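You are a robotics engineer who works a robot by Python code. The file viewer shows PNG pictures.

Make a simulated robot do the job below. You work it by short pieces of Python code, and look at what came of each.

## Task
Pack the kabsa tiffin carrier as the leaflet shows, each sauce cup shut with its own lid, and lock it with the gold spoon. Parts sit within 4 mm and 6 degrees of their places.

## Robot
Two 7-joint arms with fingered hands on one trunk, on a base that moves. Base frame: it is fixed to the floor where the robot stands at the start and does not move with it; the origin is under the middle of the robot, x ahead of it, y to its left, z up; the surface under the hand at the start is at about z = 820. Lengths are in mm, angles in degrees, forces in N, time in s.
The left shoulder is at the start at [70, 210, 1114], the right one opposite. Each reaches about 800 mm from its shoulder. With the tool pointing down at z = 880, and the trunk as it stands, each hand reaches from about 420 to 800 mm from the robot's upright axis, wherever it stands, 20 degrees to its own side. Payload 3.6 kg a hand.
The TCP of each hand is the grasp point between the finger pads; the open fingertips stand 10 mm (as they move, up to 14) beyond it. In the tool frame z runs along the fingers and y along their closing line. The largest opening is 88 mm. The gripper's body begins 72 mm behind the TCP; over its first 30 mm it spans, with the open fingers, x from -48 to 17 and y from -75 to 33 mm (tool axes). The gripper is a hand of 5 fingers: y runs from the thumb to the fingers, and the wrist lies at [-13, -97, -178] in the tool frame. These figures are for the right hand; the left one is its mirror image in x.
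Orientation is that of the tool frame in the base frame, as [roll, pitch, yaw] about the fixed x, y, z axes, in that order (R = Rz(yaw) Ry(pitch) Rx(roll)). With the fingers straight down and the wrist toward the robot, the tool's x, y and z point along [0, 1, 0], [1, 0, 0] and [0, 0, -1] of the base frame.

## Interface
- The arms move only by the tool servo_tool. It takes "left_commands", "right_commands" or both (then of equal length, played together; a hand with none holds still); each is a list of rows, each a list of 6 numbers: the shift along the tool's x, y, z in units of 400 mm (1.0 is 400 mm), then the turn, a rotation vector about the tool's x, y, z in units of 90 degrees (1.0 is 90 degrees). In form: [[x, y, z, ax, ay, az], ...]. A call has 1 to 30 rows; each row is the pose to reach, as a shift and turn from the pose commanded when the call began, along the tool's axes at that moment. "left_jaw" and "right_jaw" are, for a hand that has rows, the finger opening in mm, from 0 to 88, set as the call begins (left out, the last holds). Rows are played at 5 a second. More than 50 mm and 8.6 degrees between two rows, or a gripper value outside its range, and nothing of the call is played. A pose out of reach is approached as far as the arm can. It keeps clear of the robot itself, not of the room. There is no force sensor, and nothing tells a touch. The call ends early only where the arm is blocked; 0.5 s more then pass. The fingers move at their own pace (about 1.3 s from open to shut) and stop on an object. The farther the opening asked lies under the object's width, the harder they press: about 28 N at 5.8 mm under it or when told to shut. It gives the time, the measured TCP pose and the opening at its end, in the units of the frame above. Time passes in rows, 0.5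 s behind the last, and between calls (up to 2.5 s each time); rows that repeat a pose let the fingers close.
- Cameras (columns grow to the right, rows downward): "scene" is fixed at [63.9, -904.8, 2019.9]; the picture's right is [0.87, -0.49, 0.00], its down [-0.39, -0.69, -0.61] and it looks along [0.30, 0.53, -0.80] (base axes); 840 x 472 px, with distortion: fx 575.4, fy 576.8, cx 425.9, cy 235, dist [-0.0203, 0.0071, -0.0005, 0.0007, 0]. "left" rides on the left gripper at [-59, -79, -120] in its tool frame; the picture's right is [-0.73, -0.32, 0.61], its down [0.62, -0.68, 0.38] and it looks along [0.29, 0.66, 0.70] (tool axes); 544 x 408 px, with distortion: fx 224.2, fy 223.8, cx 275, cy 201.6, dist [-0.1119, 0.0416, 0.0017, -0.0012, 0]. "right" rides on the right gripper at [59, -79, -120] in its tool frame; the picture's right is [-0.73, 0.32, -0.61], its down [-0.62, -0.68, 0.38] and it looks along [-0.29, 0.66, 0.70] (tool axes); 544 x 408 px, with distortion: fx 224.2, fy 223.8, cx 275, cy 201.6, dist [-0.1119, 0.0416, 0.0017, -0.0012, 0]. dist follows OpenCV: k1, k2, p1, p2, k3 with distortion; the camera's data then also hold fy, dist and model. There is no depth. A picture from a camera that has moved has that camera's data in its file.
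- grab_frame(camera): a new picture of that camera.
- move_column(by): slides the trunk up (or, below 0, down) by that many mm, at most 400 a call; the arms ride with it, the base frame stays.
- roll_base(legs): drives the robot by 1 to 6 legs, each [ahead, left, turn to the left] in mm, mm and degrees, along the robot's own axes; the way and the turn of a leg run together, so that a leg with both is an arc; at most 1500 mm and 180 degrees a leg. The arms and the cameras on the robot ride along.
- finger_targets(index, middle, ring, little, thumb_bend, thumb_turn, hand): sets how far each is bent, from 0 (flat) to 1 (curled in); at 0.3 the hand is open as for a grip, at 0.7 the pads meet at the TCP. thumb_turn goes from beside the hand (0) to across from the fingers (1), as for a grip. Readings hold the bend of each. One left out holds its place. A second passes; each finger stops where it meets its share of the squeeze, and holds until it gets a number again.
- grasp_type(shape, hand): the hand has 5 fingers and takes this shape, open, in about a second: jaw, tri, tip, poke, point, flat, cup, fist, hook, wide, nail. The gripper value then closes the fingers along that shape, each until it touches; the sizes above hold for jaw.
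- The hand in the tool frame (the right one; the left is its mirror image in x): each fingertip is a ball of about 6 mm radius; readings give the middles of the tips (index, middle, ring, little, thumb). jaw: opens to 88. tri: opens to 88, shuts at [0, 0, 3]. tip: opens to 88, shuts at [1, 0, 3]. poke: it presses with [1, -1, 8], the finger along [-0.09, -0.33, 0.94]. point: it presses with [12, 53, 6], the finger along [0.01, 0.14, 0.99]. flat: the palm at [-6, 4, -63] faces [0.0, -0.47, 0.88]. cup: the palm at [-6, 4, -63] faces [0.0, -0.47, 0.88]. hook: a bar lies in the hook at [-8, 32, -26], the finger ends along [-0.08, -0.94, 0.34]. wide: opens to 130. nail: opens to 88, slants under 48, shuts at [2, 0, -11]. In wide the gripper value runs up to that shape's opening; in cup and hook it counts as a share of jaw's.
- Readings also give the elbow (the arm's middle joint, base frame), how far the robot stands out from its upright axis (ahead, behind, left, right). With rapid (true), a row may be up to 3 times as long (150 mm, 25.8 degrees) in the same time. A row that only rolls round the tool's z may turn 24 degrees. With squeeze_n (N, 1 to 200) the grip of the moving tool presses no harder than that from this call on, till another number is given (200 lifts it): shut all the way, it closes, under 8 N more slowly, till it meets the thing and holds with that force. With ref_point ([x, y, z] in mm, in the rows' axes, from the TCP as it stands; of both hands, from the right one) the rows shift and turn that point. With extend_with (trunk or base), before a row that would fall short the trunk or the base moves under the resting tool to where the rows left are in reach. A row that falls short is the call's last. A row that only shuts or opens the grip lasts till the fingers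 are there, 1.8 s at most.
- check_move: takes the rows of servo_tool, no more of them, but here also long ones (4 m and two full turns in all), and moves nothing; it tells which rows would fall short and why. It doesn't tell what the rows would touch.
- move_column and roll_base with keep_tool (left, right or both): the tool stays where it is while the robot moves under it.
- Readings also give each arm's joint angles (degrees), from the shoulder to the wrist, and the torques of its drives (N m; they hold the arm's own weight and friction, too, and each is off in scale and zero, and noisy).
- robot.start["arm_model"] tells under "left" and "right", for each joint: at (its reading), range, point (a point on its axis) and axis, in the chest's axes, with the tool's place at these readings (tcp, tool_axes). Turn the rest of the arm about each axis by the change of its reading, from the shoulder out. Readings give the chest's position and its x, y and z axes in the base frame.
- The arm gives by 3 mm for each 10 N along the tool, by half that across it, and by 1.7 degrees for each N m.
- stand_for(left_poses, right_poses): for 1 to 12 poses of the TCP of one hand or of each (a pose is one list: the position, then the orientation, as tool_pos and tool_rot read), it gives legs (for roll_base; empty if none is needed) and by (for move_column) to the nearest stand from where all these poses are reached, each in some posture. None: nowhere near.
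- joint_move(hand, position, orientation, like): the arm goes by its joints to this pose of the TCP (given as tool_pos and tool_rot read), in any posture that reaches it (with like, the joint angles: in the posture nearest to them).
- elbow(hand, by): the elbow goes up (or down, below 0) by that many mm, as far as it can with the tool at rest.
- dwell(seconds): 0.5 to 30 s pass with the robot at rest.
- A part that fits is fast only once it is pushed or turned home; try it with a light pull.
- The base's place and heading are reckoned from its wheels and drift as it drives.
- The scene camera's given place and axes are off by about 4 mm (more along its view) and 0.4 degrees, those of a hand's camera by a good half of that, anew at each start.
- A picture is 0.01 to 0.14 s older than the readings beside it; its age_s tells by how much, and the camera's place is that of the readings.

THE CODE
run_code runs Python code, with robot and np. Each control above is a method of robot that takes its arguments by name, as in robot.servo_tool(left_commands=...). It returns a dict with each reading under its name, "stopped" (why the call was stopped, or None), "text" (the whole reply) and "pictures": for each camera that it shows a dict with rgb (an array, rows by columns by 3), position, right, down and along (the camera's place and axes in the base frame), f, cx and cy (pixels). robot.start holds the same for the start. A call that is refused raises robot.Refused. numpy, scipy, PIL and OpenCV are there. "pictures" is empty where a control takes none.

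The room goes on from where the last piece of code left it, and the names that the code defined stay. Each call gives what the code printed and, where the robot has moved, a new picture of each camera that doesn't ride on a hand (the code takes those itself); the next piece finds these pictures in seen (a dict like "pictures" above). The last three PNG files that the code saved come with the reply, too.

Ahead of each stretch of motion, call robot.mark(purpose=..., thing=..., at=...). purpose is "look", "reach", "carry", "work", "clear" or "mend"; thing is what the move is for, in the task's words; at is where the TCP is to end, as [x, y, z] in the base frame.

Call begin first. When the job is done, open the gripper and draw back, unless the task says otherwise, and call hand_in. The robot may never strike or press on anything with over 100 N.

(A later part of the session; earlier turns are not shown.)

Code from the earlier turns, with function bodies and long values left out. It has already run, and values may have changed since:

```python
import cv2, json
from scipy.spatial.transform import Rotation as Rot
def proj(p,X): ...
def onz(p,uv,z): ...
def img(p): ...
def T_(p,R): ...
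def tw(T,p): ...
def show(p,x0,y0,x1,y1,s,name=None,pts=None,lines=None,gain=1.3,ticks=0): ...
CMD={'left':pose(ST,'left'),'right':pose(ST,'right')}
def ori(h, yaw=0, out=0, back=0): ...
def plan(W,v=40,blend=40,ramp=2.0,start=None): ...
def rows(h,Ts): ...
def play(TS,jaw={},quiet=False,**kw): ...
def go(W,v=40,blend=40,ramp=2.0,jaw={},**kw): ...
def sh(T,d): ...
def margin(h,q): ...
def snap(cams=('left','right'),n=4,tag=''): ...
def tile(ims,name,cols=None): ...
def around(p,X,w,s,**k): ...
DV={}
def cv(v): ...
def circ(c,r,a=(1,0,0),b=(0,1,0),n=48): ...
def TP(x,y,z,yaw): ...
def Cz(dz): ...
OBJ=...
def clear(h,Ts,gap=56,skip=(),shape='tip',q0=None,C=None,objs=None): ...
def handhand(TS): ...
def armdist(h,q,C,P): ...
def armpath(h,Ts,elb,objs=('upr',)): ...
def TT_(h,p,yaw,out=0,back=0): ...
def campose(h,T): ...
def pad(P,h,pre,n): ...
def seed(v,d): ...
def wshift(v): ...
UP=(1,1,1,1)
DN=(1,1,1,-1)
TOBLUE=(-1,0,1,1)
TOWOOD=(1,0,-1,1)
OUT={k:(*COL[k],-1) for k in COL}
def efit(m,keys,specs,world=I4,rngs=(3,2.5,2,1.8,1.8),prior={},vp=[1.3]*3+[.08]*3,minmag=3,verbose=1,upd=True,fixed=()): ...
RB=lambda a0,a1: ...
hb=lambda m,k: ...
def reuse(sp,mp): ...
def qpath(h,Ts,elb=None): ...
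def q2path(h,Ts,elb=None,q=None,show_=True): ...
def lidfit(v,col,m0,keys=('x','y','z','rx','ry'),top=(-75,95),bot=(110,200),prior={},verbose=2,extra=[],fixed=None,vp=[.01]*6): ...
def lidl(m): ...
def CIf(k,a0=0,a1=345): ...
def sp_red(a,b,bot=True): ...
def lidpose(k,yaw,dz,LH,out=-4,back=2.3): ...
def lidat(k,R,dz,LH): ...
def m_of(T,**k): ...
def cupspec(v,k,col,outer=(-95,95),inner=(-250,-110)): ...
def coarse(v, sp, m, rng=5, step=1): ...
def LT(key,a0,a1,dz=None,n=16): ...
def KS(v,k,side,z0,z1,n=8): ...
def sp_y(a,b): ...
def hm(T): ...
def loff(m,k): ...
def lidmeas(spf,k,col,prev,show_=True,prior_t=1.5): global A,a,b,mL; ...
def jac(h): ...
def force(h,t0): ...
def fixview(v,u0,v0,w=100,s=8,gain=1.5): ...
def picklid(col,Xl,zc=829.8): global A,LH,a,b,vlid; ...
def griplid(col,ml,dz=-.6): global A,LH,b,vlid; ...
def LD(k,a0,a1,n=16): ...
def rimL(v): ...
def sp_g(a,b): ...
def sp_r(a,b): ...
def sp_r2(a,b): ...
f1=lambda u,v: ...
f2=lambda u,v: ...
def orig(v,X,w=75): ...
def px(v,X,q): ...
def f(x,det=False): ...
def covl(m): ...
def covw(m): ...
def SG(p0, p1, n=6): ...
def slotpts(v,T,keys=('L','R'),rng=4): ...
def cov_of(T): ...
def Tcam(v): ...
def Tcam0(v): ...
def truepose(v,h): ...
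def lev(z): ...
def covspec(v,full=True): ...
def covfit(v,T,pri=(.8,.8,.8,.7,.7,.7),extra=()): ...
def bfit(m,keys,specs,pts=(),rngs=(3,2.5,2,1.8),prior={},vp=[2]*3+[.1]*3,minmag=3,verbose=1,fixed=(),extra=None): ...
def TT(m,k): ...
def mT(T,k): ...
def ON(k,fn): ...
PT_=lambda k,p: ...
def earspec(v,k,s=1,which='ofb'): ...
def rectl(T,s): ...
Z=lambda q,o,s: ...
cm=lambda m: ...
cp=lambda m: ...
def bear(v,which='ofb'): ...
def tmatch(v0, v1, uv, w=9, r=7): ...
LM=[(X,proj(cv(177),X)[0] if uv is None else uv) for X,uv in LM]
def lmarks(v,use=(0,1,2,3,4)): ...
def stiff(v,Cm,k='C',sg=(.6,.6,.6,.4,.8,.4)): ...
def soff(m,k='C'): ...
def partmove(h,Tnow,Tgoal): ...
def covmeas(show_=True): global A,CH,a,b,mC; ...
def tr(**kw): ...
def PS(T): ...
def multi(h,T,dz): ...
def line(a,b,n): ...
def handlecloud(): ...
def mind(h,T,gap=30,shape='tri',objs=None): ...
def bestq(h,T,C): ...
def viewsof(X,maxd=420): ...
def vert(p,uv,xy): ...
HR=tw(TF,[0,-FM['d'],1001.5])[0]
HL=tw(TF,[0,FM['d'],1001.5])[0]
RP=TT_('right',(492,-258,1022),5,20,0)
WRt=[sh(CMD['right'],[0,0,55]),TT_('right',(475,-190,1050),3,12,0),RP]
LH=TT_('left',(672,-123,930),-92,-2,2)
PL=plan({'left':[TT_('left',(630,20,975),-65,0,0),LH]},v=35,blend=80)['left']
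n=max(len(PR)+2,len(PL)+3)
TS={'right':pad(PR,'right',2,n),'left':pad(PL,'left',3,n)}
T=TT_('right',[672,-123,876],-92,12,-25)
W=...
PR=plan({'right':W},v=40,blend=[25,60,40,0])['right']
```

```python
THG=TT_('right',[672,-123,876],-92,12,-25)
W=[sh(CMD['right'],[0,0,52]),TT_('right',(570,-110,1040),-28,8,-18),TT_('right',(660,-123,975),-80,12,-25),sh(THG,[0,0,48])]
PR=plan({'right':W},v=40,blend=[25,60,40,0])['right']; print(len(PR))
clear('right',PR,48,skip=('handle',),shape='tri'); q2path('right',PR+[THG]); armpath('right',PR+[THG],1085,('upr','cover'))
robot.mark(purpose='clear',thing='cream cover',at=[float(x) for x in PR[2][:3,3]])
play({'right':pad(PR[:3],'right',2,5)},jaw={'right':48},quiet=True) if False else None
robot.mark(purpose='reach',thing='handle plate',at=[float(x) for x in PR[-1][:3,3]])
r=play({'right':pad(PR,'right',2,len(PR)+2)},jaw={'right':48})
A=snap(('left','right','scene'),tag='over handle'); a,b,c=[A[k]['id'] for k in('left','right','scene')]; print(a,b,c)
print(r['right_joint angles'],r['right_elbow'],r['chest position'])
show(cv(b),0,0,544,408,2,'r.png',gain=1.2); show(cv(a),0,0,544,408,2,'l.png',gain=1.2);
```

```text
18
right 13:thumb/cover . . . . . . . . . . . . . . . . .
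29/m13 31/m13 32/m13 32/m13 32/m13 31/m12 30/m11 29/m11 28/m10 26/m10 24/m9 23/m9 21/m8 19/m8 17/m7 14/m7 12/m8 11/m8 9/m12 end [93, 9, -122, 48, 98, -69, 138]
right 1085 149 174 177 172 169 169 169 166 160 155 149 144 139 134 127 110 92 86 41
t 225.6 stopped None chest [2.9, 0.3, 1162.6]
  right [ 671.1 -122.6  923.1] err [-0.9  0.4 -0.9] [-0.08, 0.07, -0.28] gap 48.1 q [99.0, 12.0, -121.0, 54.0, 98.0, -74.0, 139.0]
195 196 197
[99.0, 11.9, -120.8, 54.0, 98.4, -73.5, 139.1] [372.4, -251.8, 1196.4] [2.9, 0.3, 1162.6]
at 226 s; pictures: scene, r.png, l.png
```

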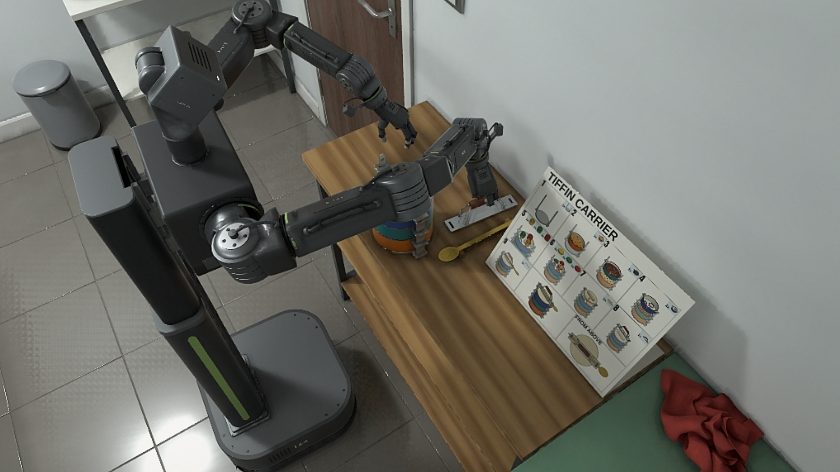

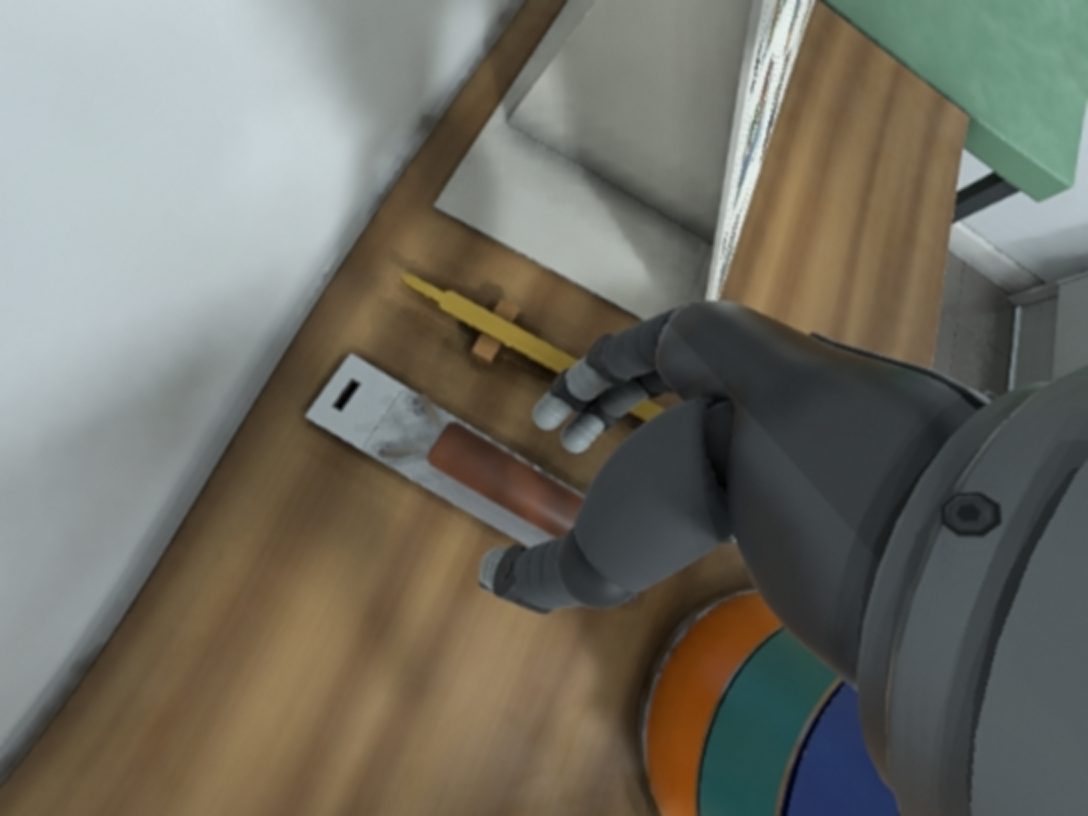

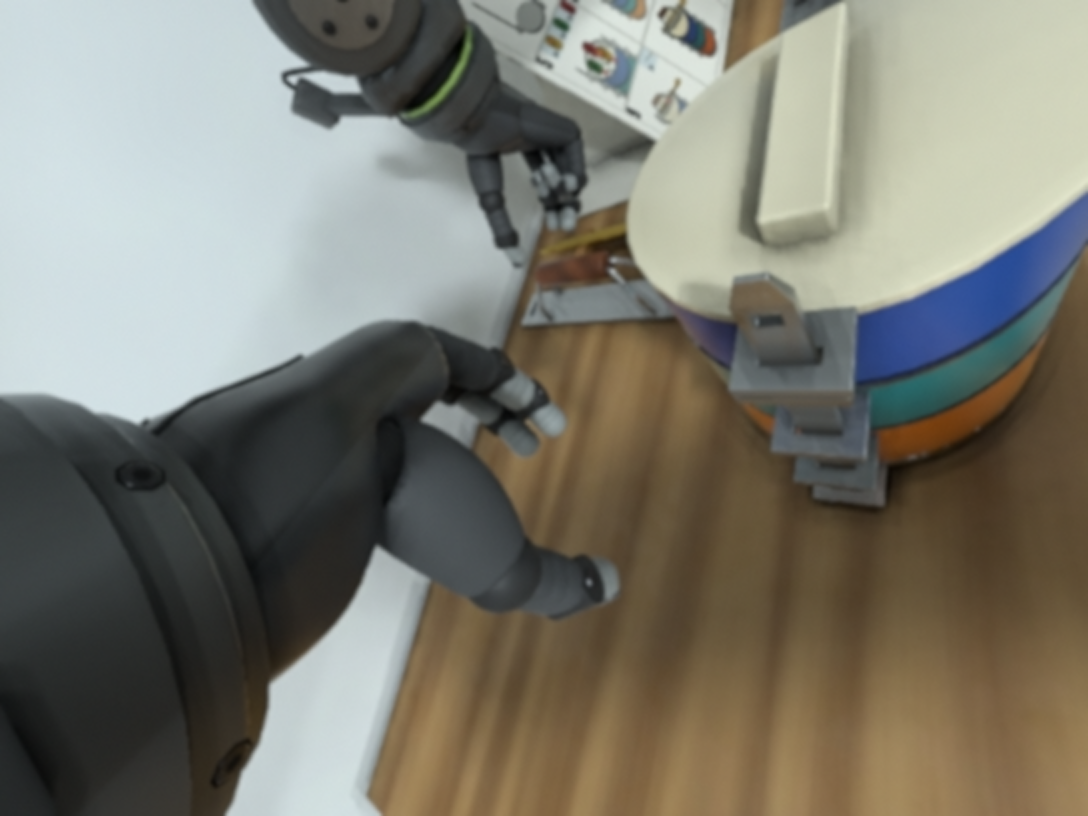

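```python
tile([show(cv(196),145,165,305,285,8,gain=1.4)],'a.png')
tile([show(cv(196),190,120,300,200,11,gain=1.4)],'b.png')
tile([show(cv(197),435,180,525,245,12,gain=1.3),show(cv(195),250,105,350,170,11,gain=1.5)],'c.png',1)
```

```text
at 226 s; pictures: a.png, b.png, c.png
```

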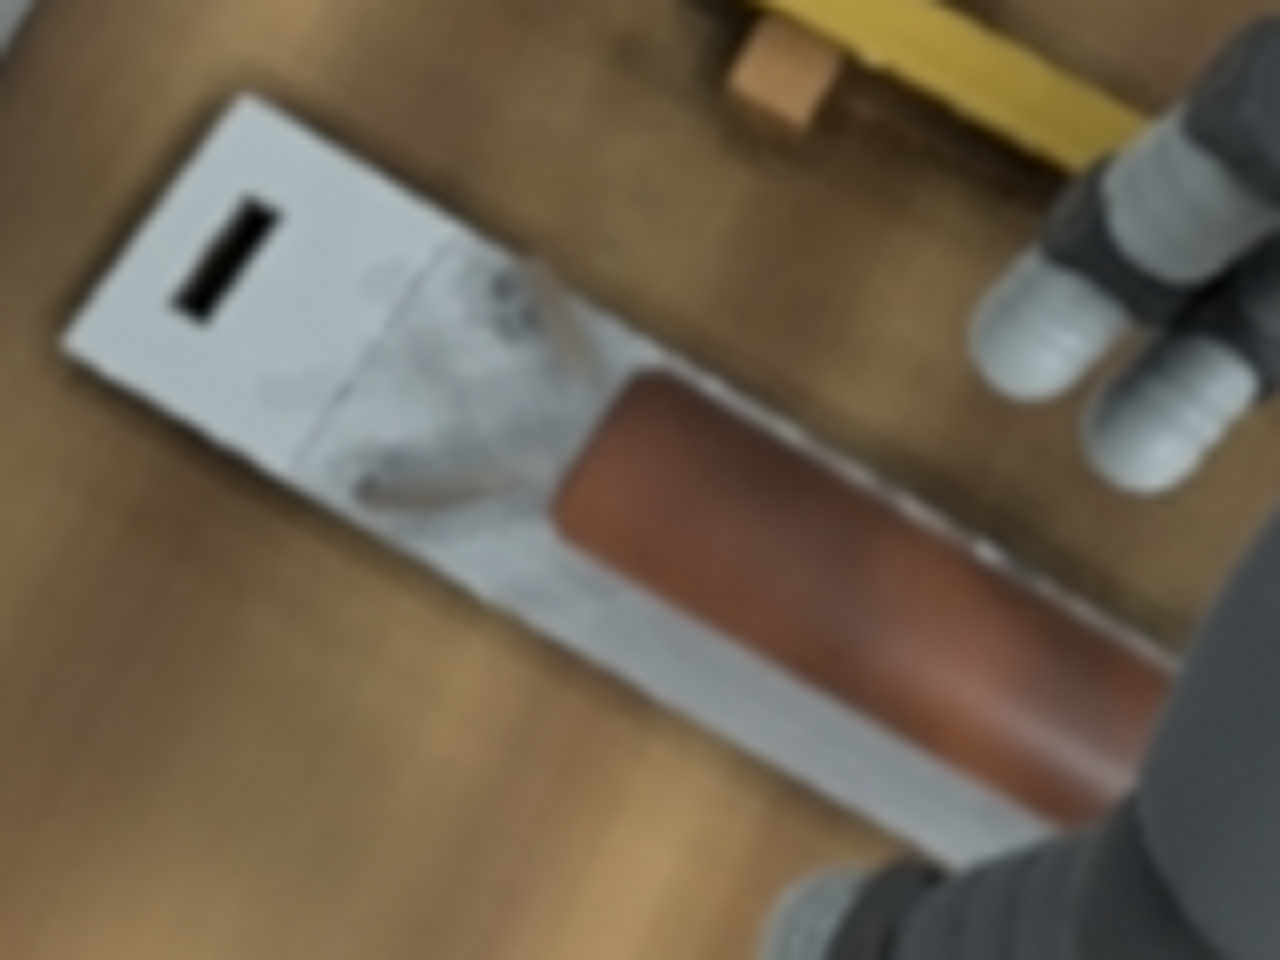

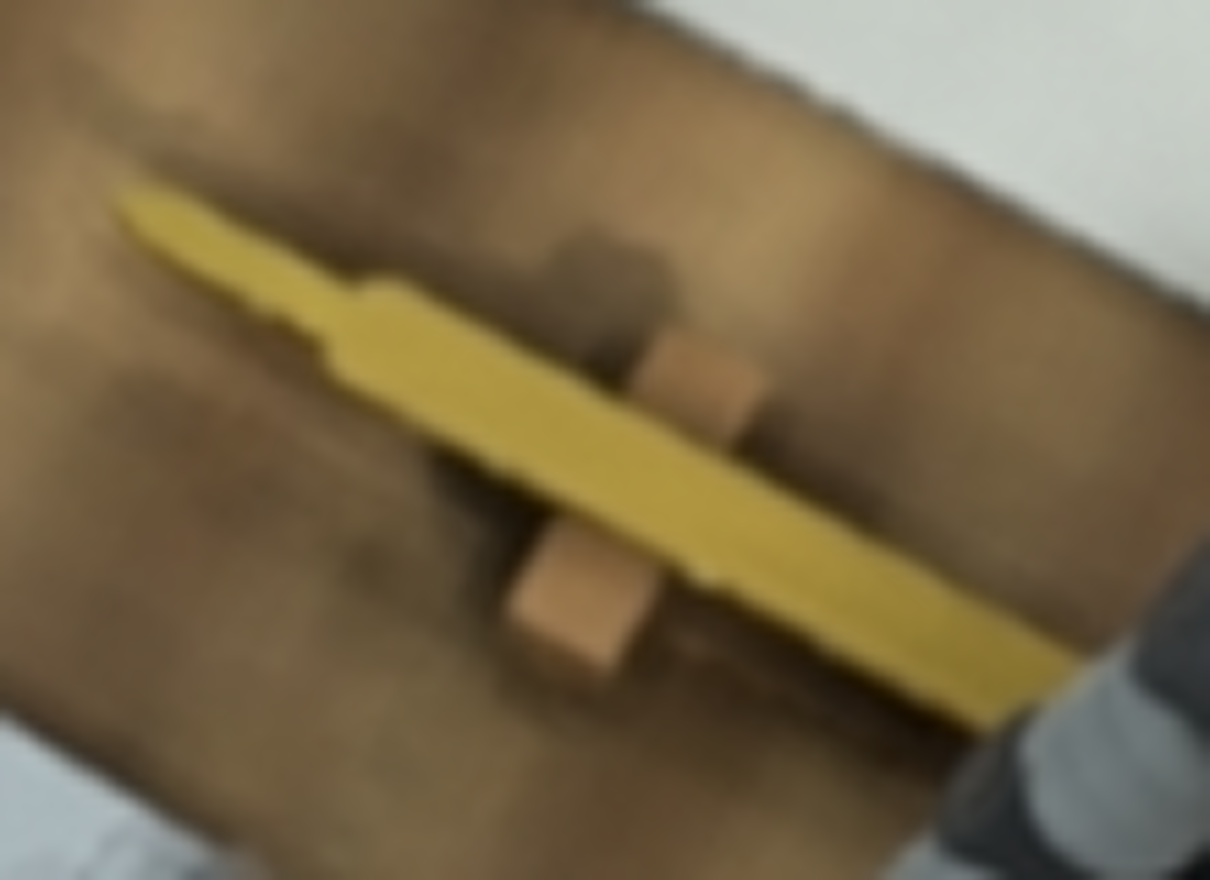

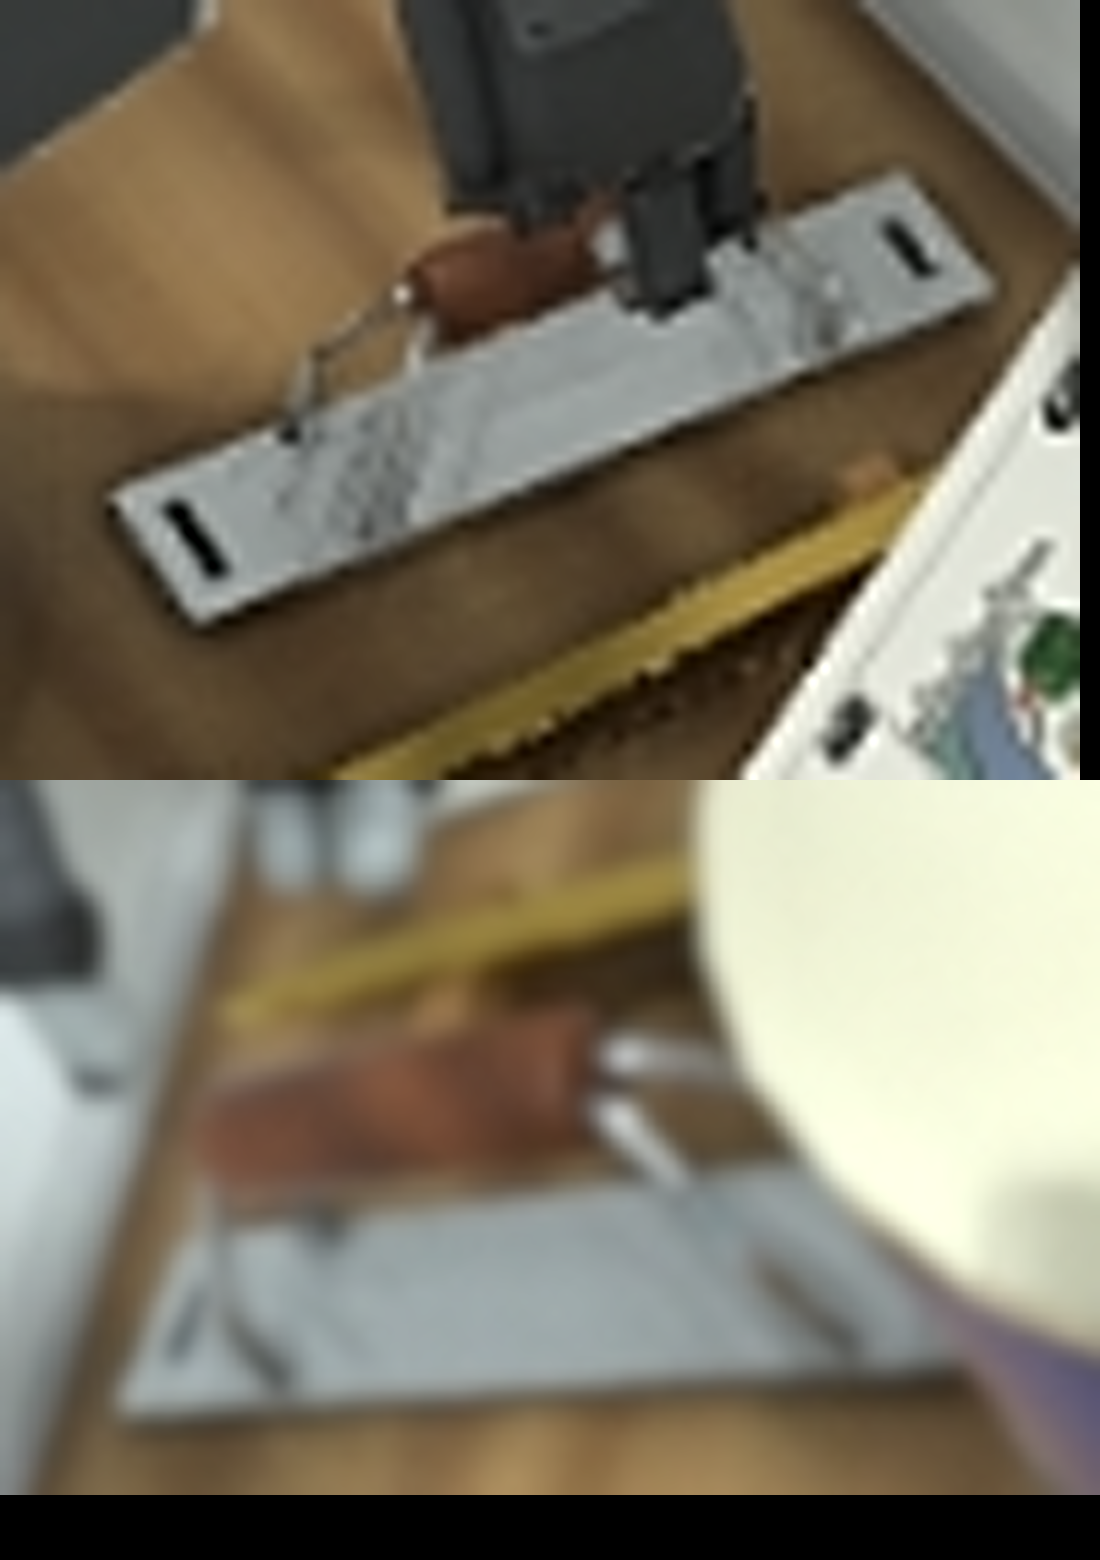

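```python
print(UP,DN,TOBLUE,TOWOOD,OUT); print(LM); print({k:np.round(wshift(k),1).tolist() for k in (177,178,180,181,183,184,186,187,188,189,190,191,196)})
```

```text
(1, 1, 1, 1) (1, 1, 1, -1) (-1, 0, 1, 1) (1, 0, -1, 1) {'green': (-1, 1, 0, -1), 'red': (1, -1, 0, -1), 'yellow': (0.5, 0.5, -1, -1)}
[(array([441.7,  34. , 968.9]), array([425.6, 201.4])), (array([475.6,  35. , 968.9]), array([367.2, 200.6])), (array([ 459. ,   25.6, 1001.4]), array([383.4, 161.9])), (array([441.6,  34.2, 919.6]), array([432.7, 228.1])), (array([441.6,  34.2, 874.4]), array([436.7, 243.7]))]
{177: [0.3, 2.0, -0.8], 178: [0.0, 0.0, 0.0], 180: [0.0, 0.0, 0.0], 181: [0.0, 0.0, 0.0], 183: [0.0, 2.1, -0.3], 184: [0.0, 3.0, 0.2], 186: [0.5, 1.2, -1.9], 187: [-0.4, 2.3, -1.4], 188: [0.4, 1.1, -2.2], 189: [-0.2, 2.1, -2.3], 190: [0.4, 1.1, -2.2], 191: [-0.2, 2.1, -2.4], 196: [0.0, 0.0, 0.0]}
at 226 s; pictures: none, as the robot has not moved
```

```python
def PE(v,k,which,y0=-100,y1=100,w=DN,sg=.3,n=10,z=0):
    # plate top edges, CCW from above; +x side, -x side, left end (+y), right end
    if which=='+x': s=SG(lambda m:[m['pw'],y0,z],lambda m:[m['pw'],y1,z],n)
    if which=='-x': s=SG(lambda m:[-m['pw'],y1,z],lambda m:[-m['pw'],y0,z],n)
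    if which=='L': s=SG(lambda m:[16,m['pl'],z],lambda m:[-16,m['pl'],z],7)
    if which=='R': s=SG(lambda m:[-16,-m['pl'],z],lambda m:[16,-m['pl'],z],7)
    return (v,ON(k,s),w,sg)
def GS(v,k,side,y0,y1,n=8):
    # silhouette of the round grip
    def f(m):
        T=TT(m,k); c=np.linalg.inv(T)@np.r_[cv(v)['position'],1]; d=np.array([c[0],c[2]-m['gz']]); D=np.linalg.norm(d); a=np.arctan2(d[1],d[0])-side*np.arccos(m['gr']/D)
        x,z=m['gr']*np.cos(a),m['gz']+m['gr']*np.sin(a); ya,yb=(y0,y1) if side>0 else (y1,y0)
        X,Tn=SG([x,ya,z],[x,yb,z],n)(m); return tw(T,X),Tn@T[:3,:3].T
    return (v,f,(1,-1,0,-1),.4)
def platel(m,k='P'):
    T=TT(m,k); W,L=m['pw'],m['pl']; R=lambda w,y0,y1,z=0:[[-w,y0,z],[w,y0,z],[w,y1,z],[-w,y1,z],[-w,y0,z]]
    Ls=[np.concatenate([line(a_,b_,8) for a_,b_ in zip(R(W,-L,L)[:-1],R(W,-L,L)[1:])]),R(8.75,92.25-2.6,92.25+2.6),R(11.5,-92.25-2.6,-92.25+2.6),circ([0,38,m['gz']],m['gr'],(1,0,0),(0,0,1),24),circ([0,-38,m['gz']],m['gr'],(1,0,0),(0,0,1),24)]
    return [tw(T,l) for l in Ls]
mP=dict(pw=20,pl=103.5,gz=50.5,gr=10,**mT(TP(672,-123,824.5,-92),'P'))
s1=slotpts(196,TT(mP,'P'),('L',),7); s2=slotpts(197,TT(mP,'P'),rng=7); print(s1,s2)
seed(195,wshift(177))
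sp=[PE(196,'P','+x',60,100),PE(196,'P','-x',0,100),PE(196,'P','L'),GS(196,'P',-1,-10,30),GS(196,'P',1,-15,30),
    PE(197,'P','+x',-98,98,n=20),PE(197,'P','-x',-98,-70),PE(197,'P','-x',75,98),PE(197,'P','L'),PE(197,'P','R'),
    PE(195,'P','-x',-60,98,n=14),PE(195,'P','L',w=TOWOOD)]
sp+=[(195,GS(195,'P',-1,-25,28)[1],(1,-1,0,-1),.5)]
pts=[(196,PT_('P',[0,92.25,0]),s1['L'][0],.3),(197,PT_('P',[0,92.25,0]),s2['L'][0],.3),(197,PT_('P',[0,-92.25,0]),s2['R'][0],.3)]+lmarks(195)
mP=bfit(mP,['Px','Py','Pz','Pyaw','pw','pl','gz','gr'],sp,pts,prior={'Pz':(824.2,1)},verbose=2,vp=[1.5]*3+[.08]*3,rngs=(4,3,2.5,2))
L=platel(mP)
tile([show(cv(196),145,165,305,285,5,gain=1.4,lines=L),show(cv(197),435,180,525,245,9,gain=1.3,lines=L),show(cv(195),250,105,350,170,8,gain=1.5,lines=L)],'c.png',2)
```

```text
{'L': (array([172.8, 197. ]), 0.9960386753082275)} {'L': (array([510.2, 200.3]), 0.9487680792808533), 'R': (array([450.9, 224.4]), 0.9698789119720459)}
{'Px': '672.06~1.10', 'Py': '-121.28~0.76', 'Pz': '823.59~0.81', 'Pyaw': '-91.94~0.14', 'pw': '20.23~0.17', 'pl': '103.44~0.27', 'gz': '44.09~1.01', 'gr': '10.61~0.18'}
0:v196:10:0.05 1:v196:10:-0.04 2:v196:7:0.00 3:v196:8:0.22 4:v196:8:-0.20 5:v197:20:0.02 6:v197:10:-0.05 7:v197:10:0.11 8:v197:7:-0.00 9:v197:7:0.04 10:v195:14:-0.11 11:v195:7:-0.07 12:v195:8:-0.13
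p0:v196:[-0.0, -0.1] p1:v197:[0.0, -0.2] p2:v197:[0.1, 0.1] p3:v195:[-0.0, 1.0] p4:v195:[3.1, 3.8] p5:v195:[-0.4, -0.7] p6:v195:[0.0, -0.1] p7:v195:[-0.0, -0.0]
195 [0.03, 0.04, 0.01] [ 0.2  2.1 -0.4]
196 [-0.01, -0.02, 0.03] [1.7 3.3 0.1]
197 [0.03, -0.03, -0.03] [-0.3  0.4  0.3]
at 226 s; pictures: c.png
```

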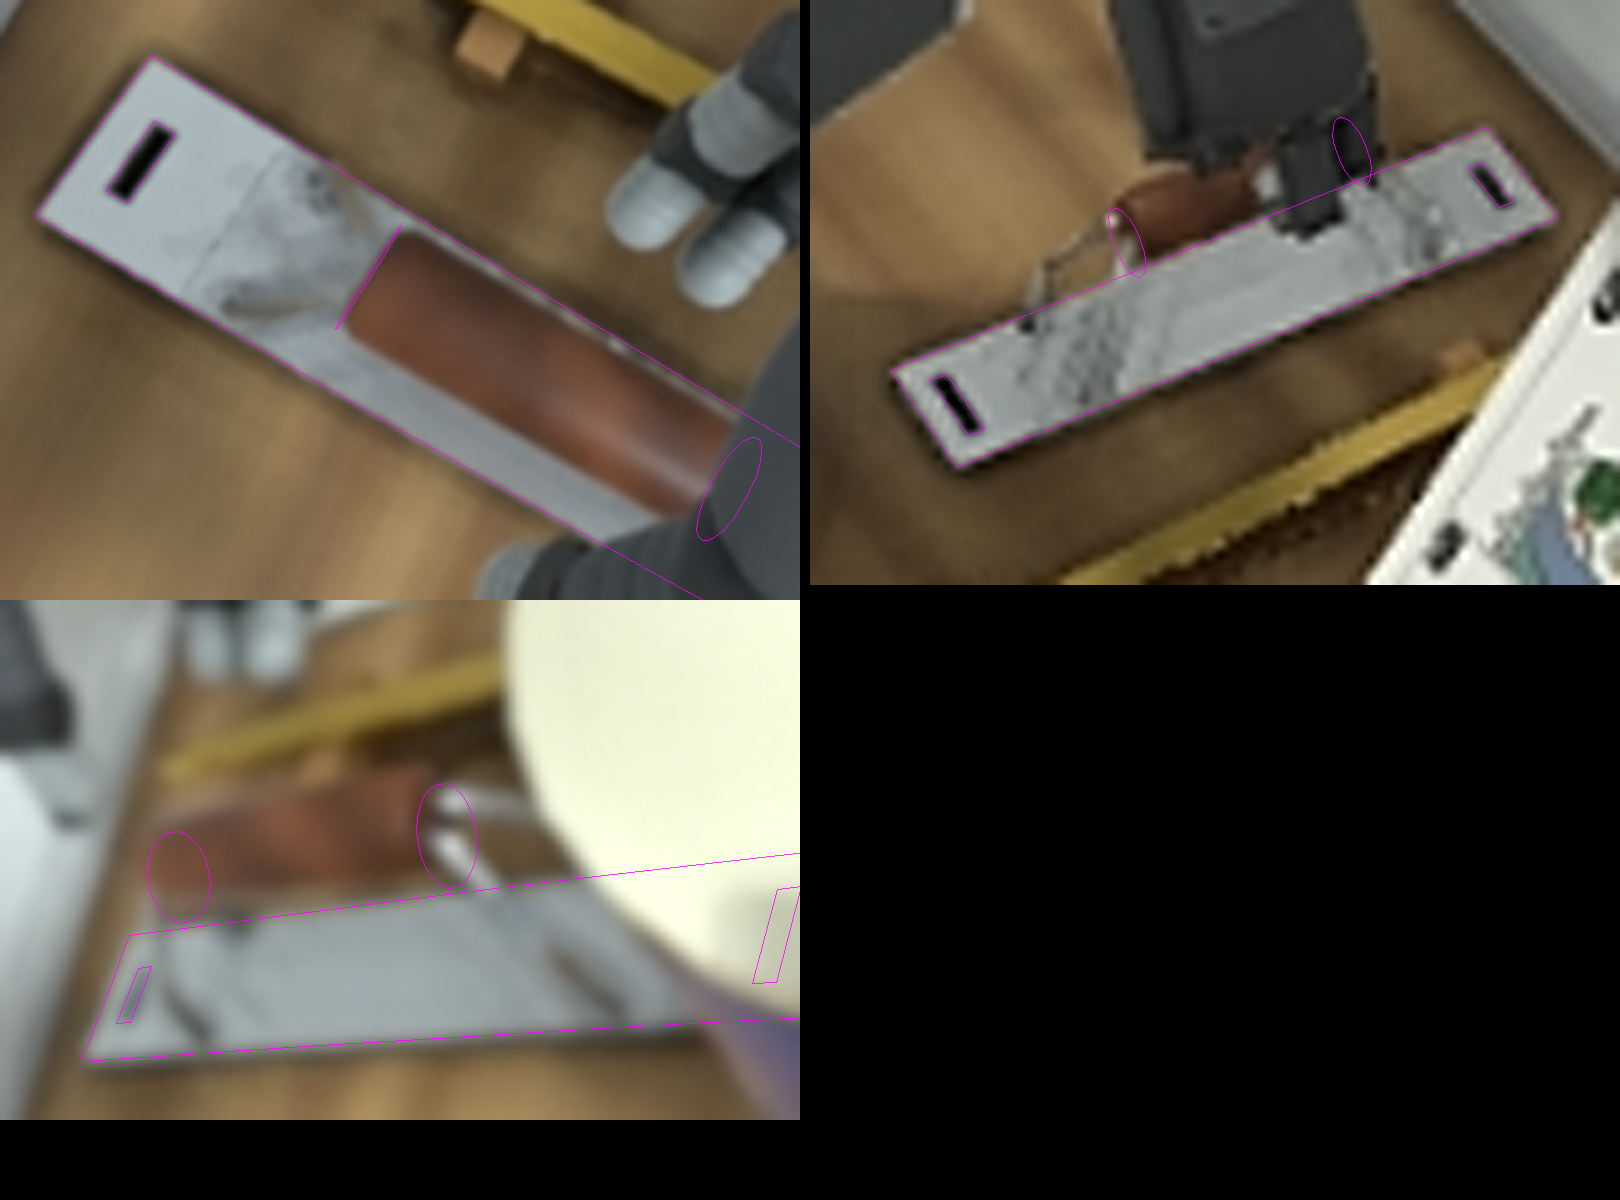

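```python
def prof(v,T,ys,z0=47,half=24,w=(1,-1,0)):
    p=cv(v); c=(np.linalg.inv(T)@np.r_[p['position'],1])[:3]; d=np.array([c[0],0,c[2]-z0]); d/=np.linalg.norm(d); n=np.array([d[2],0,-d[0]])
    s=np.arange(-half,half+.1,1.); I=img(p).astype(np.float32); o=[]
    for y in ys:
        uv=proj(p,tw(T,np.array([0,y,z0])+s[:,None]*n)); o.append(cv2.remap(I,uv[:,0].astype(np.float32)[None],uv[:,1].astype(np.float32)[None],cv2.INTER_LINEAR)[0])
    return s,np.mean(o,0),np.degrees(np.arctan2(d[0],d[2]))
T=TT(mP,'P'); DV[192]=DV[197].copy()
ims=[]
for v,ys in ((196,np.arange(0,30,2)),(192,np.arange(-25,25,2)),(193,np.arange(-25,25,2)),(2,np.arange(-25,25,2))):
    if v==193: DV[193]=DV[195].copy()
    s,c_,ang=prof(v,T,ys); g=(c_[:,0]-c_[:,1])/c_.sum(1)*100
    print(v,round(ang),' '.join(f'{a_:.0f}:{b_:.0f}' for a_,b_ in zip(s[4:-4],g[4:-4])))
    ims.append(around(cv(v),tw(T,[0,0,40])[0],80,8,gain=1.5,lines=platel(dict(mP,gz=47.5))))
tile(ims[1:],'c.png',3)
```

```text
196 -5 -20:2 -19:-0 -18:-1 -17:-2 -16:-2 -15:-2 -14:-2 -13:-1 -12:-0 -11:3 -10:9 -9:15 -8:16 -7:16 -6:16 -5:15 -4:14 -3:13 -2:13 -1:13 0:13 1:13 2:13 3:13 4:13 5:14 6:14 7:14 8:14 9:13 10:9 11:4 12:2 13:3 14:6 15:7 16:8 17:8 18:8 19:8 20:8
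192 35 -20:8 -19:8 -18:8 -17:8 -16:8 -15:9 -14:9 -13:10 -12:11 -11:13 -10:14 -9:14 -8:15 -7:15 -6:15 -5:15 -4:15 -3:16 -2:16 -1:16 0:17 1:17 2:17 3:17 4:17 5:16 6:15 7:13 8:9 9:5 10:3 11:1 12:0 13:-0 14:-1 15:-1 16:-1 17:-1 18:-1 19:-1 20:-1
193 -41 -20:-2 -19:-2 -18:-2 -17:-2 -16:-2 -15:-1 -14:0 -13:1 -12:3 -11:4 -10:6 -9:8 -8:9 -7:11 -6:12 -5:14 -4:15 -3:15 -2:15 -1:15 0:15 1:15 2:15 3:15 4:15 5:15 6:14 7:14 8:14 9:13 10:13 11:12 12:11 13:10 14:9 15:9 16:9 17:9 18:10 19:10 20:10
2 18 -20:7 -19:7 -18:8 -17:8 -16:7 -15:8 -14:8 -13:8 -12:8 -11:9 -10:10 -9:12 -8:13 -7:14 -6:15 -5:15 -4:15 -3:15 -2:15 -1:15 0:15 1:15 2:15 3:15 4:15 5:16 6:16 7:15 8:14 9:11 10:7 11:3 12:1 13:-1 14:-1 15:-2 16:-2 17:-2 18:-2 19:-2 20:-2
at 226 s; pictures: c.png
```

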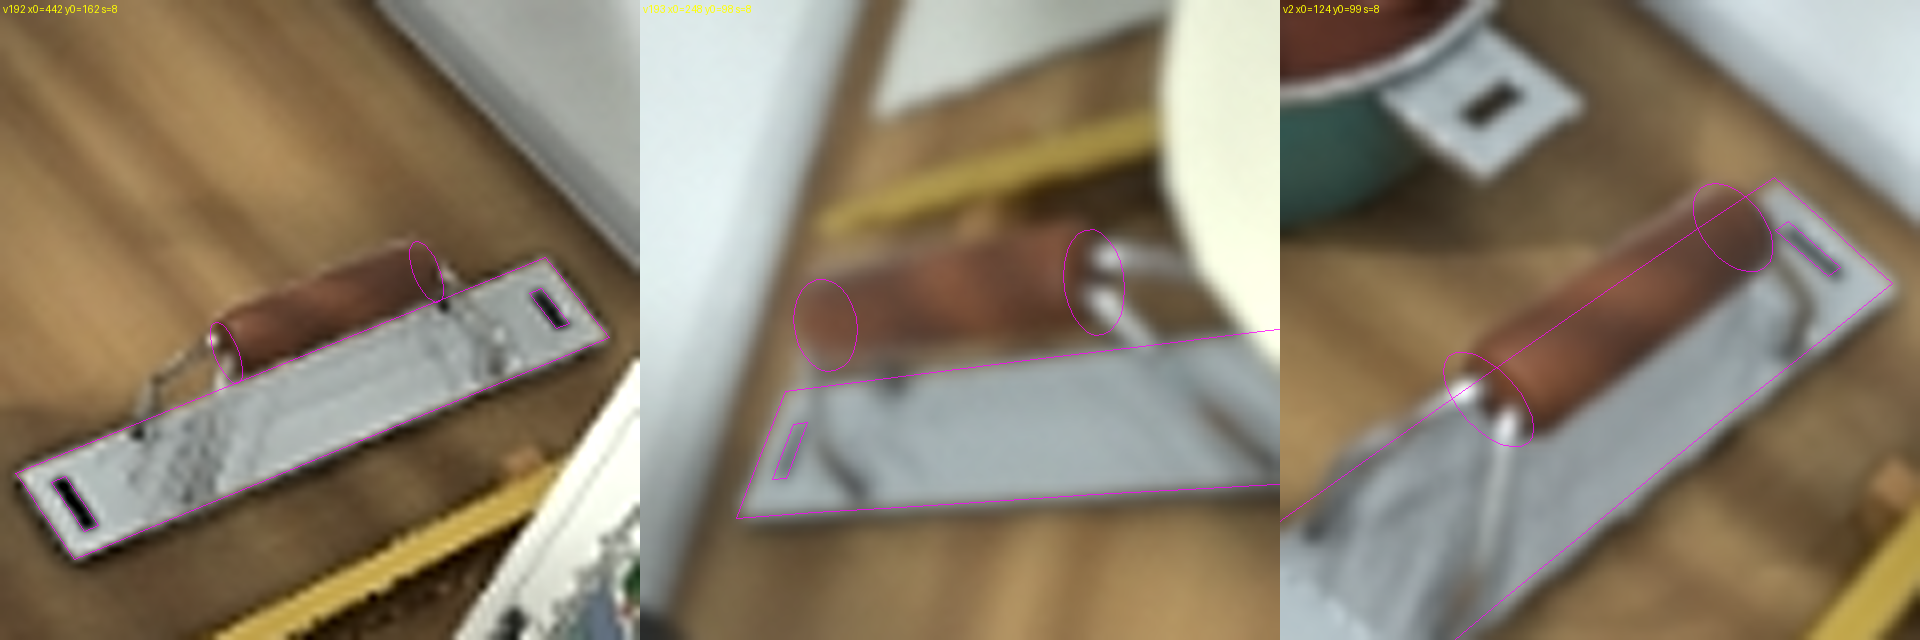

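```python
mP.update(gz=50.0,gr=10.2)
Tt=truepose(196,'right'); print('true-cmd',Tt[:3,3]-CMD['right'][:3,3],np.degrees(Rot.from_matrix(Tt[:3,:3]@CMD['right'][:3,:3].T).as_rotvec()))
G=tw(TT(mP,'P'),[0,0,50])[0]; R=ori('right',mP['Pyaw'],12,-25)
THG=T_(G-R@np.array([-.8,0,1.5])-(Tt[:3,3]-CMD['right'][:3,3]),R); print(G,THG[:3,3])
robot.mark(purpose='reach',thing='handle plate',at=[float(x) for x in THG[:3,3]])
r=go({'right':[THG]},v=16)
A=snap(('right','left'),tag='at handle'); b=A['right']['id']; DV[b]=DV[196].copy()
s1=slotpts(b,TT(mP,'P'),('L',),6); print(s1)
sp=[PE(b,'P','+x',60,100),PE(b,'P','-x',30,100),PE(b,'P','L'),GS(b,'P',-1,12,30),GS(b,'P',1,12,30)]
_=bfit(mP,[],sp,[(b,PT_('P',[0,92.25,0]),s1['L'][0],.3)],verbose=2,vp=[2]*3+[.1]*3)
Tt=truepose(b,'right'); print('axis in tool',tw(np.linalg.inv(Tt),G))
show(cv(b),100,100,400,340,4,'r.png',gain=1.4,lines=platel(mP));
```

```text
true-cmd [ 0.3  1.8 -2.6] [-0.2 -0.  -0.3]
[ 672.1 -121.3  873.6] [ 672.2 -123.8  877.7]
t 227.0 stopped None chest [4.9, 0.8, 1163.2]
  right [ 671.1 -123.3  876.1] err [-1.1  0.5 -1.6] [-0.19, -0.02, -0.26] gap 48.1 q [94.0, 10.0, -122.0, 51.0, 97.0, -69.0, 139.0]
{'L': (array([164.2, 187.9]), 0.9967053532600403)}
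{}
0:v198:10:-0.18 1:v198:10:0.13 2:v198:7:-0.01 3:v198:8:-0.40 4:v198:0:0.00
p0:v198:[-0.1, 0.0]
198 [-0.05, -0.06, -0.06] [ 1.7  1.7 -0.3]
axis in tool [[-1.6  0.3  2.4]]
at 227 s; pictures: scene, r.png
```

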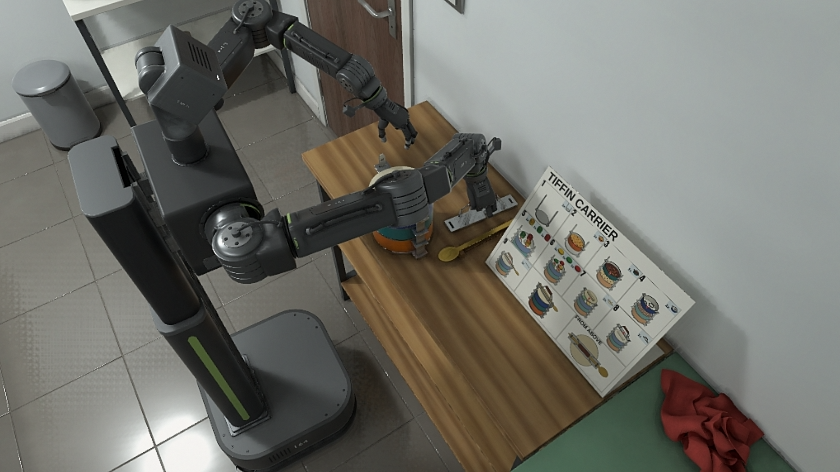

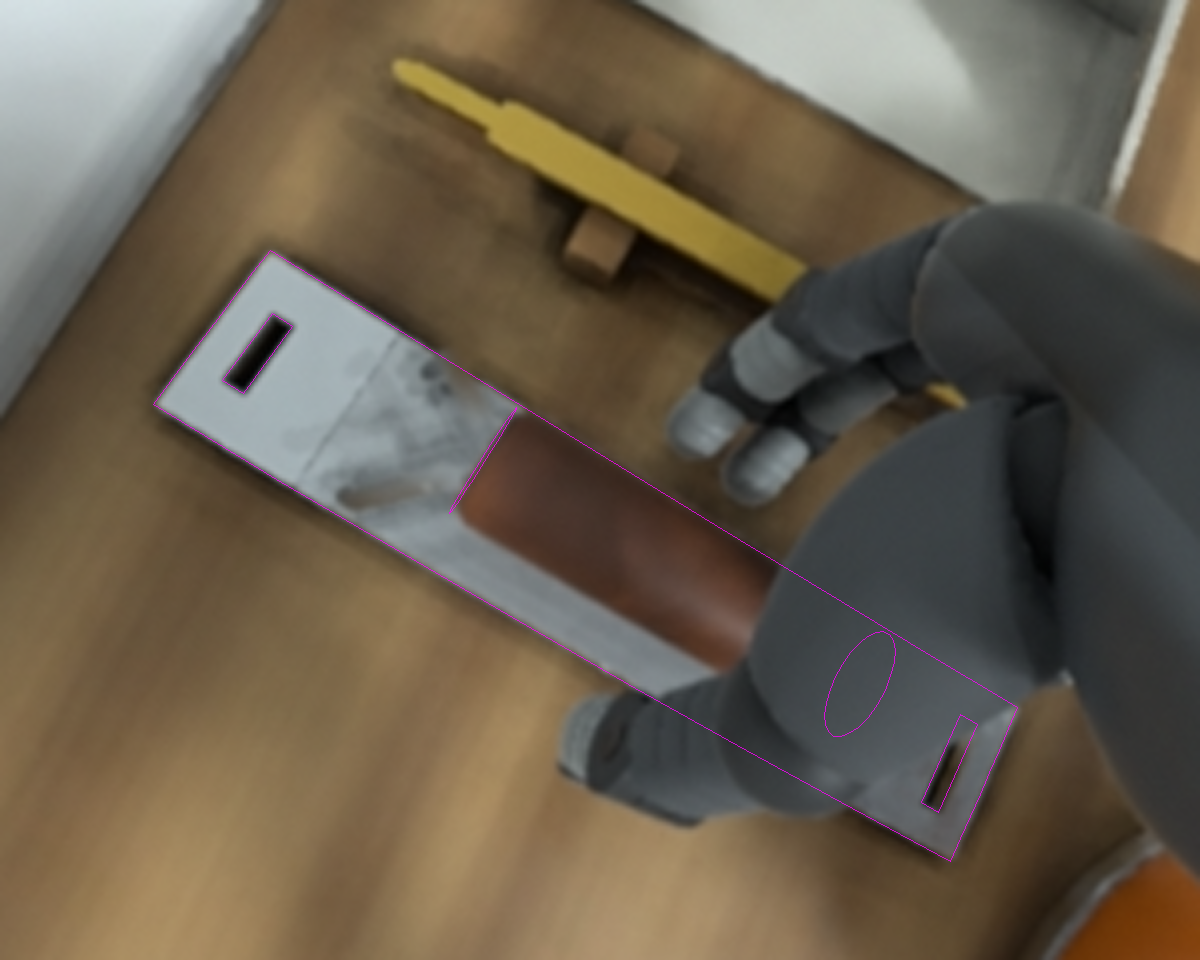

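```python
robot.mark(purpose='reach',thing='handle plate',at=[float(x) for x in THG[:3,3]])
r=play({'right':[CMD['right']]},jaw={'right':0},squeeze_n=26)
print(r['right_fingertips'],r['right_bend'])
A=snap(('right',),tag='grip handle'); b=A['right']['id']; DV[b]=DV[198].copy()
def pspec(b): return [PE(b,'P','+x',62,100),PE(b,'P','-x',40,100),PE(b,'P','L'),PE(b,'P','-x',-100,-80,n=6,w=None),PE(b,'P','R',w=None)]
PK=['Px','Py','Pz','Prx','Pry','Pyaw']
s1=slotpts(b,TT(mP,'P'),('L',),6); print(s1)
show(cv(b),100,100,400,340,4,'r.png',gain=1.4,lines=platel(mP));
```

```text
t 230.0 stopped None chest [5.2, 0.7, 1163.2]
  right [ 671.  -124.   876.2] err [-1.2 -0.2 -1.5] [-0.19, -0.02, -0.26] gap 11.0 q [94.0, 11.0, -122.0, 51.0, 97.0, -69.0, 140.0]
[[5.7, 12.0, 4.0], [-7.6, 12.2, 3.6], [-21.5, -5.5, -54.1], [-32.0, -5.0, -59.2], [-0.1, -14.7, 1.6]] [0.64, 0.64, 1.0, 1.0, 0.62, 1.0]
{'L': (array([159.8, 195.1]), 0.9805594682693481)}
at 230 s; pictures: scene, r.png
```

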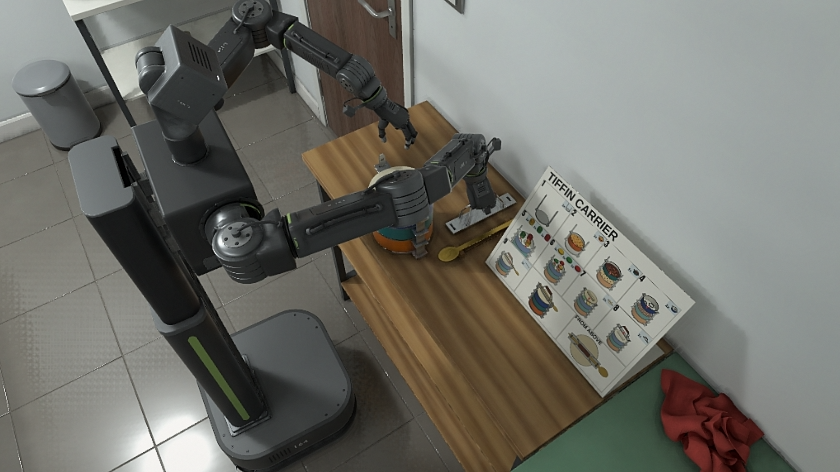

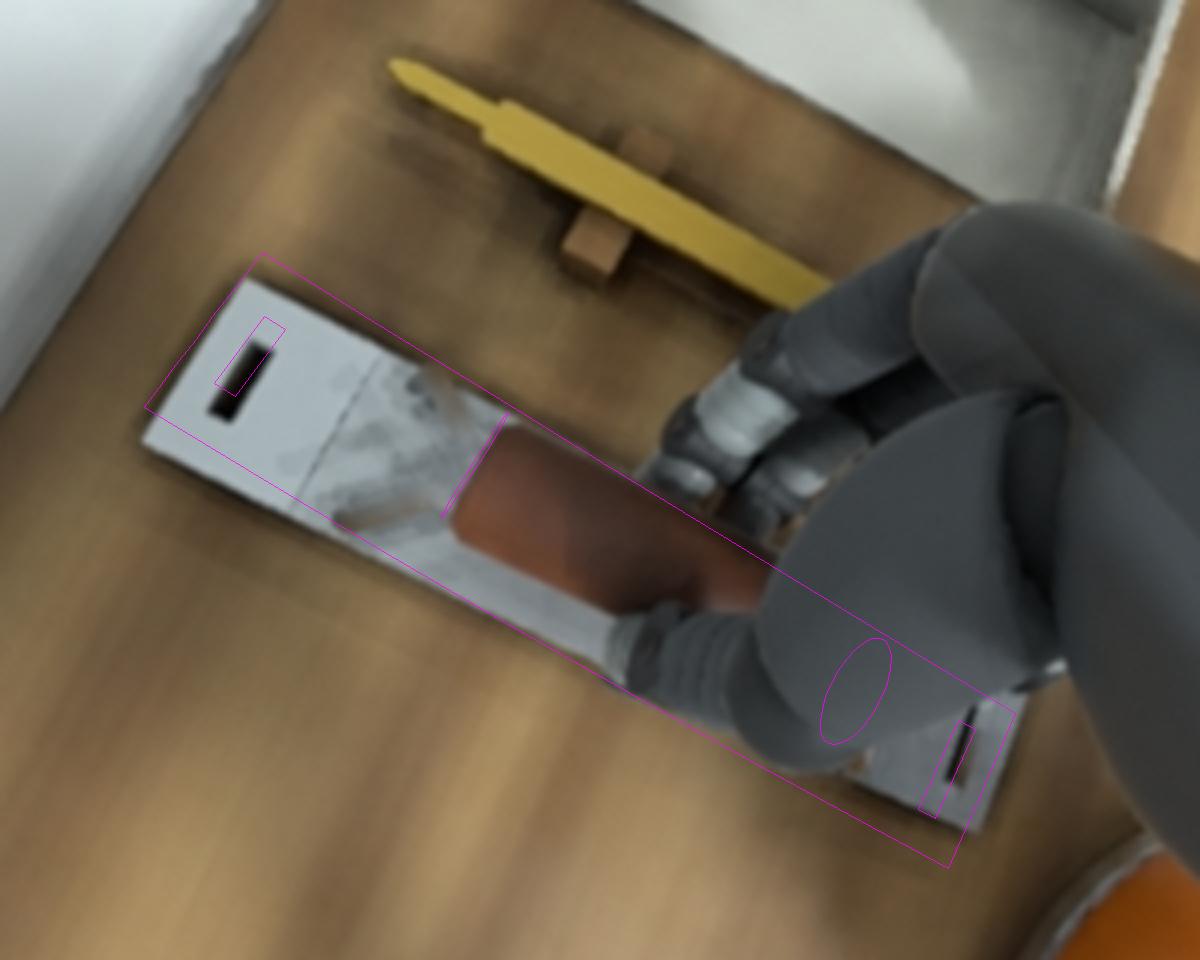

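```python
print(b); 
# anchor the view by the spoon (unchanged) using the previous view
mk=[]
for uv,z in (((202,117.5),838),((226,130),838),((248,163),835),((262,138),835)):
    X=onz(cv(198),uv,z)[0]; q,sc=tmatch(198,b,np.array(uv,float),w=8,r=4); print(np.round(X,1),q-uv,round(sc,3)); mk.append((b,(lambda m,X=X:X),q,.2))
m1=dict(mP,Pyaw=mP['Pyaw']+4.5)
s1=slotpts(b,TT(m1,'P'),('L',),5); print(s1)
sp=[PE(b,'P','+x',62,100),PE(b,'P','-x',30,100),PE(b,'P','L'),PE(b,'P','-x',-100,-72,n=6),PE(b,'P','R'),GS(b,'P',-1,14,30),GS(b,'P',1,14,30)]
m1=bfit(m1,PK,sp,mk+[(b,PT_('P',[0,92.25,0]),s1['L'][0],.3)],verbose=2,vp=[1.5]*3+[.05]*3,prior={'Pz':(823.6,1),'Pry':(0,3),'Prx':(0,1)},rngs=(5,4,3,2))
PH=np.linalg.inv(truepose(b,'right'))@TT(m1,'P'); print(np.round(PS(PH),2),tw(PH,[0,0,50]))
show(cv(b),100,100,400,340,4,'r.png',gain=1.4,lines=platel(m1));
```

```text
200
[ 768.5 -192.   838. ] [-0.5  0. ] 0.972
[ 745.2 -193.5  838. ] [-1.2 -0.3] 0.993
[ 713.8 -178.5  835. ] [-0.7 -0.2] 0.977
[ 714.9 -206.9  835. ] [-1.  -0.2] 0.992
{'L': (array([159.8, 195.1]), 0.9963909387588501)}
{'Px': '670.90~0.40', 'Py': '-122.16~0.32', 'Pz': '824.62~0.65', 'Prx': '-0.68~0.46', 'Pry': '-0.85~0.20', 'Pyaw': '-87.41~0.08'}
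0:v200:10:0.03 1:v200:10:0.06 2:v200:7:-0.02 3:v200:6:-0.01 4:v200:6:-0.03 5:v200:8:-0.15 6:v200:1:-1.71
p0:v200:[-0.6, -0.3] p1:v200:[0.2, 0.1] p2:v200:[-0.2, 0.1] p3:v200:[0.2, 0.0] p4:v200:[0.0, 0.0]
200 [0.0, -0.02, 0.0] [1.8 2.8 0.1]
[-11.2  20.9  45.  164.1  23.9  79.3] [[-1.3 -0.8  1. ]]
at 230 s; pictures: r.png
```

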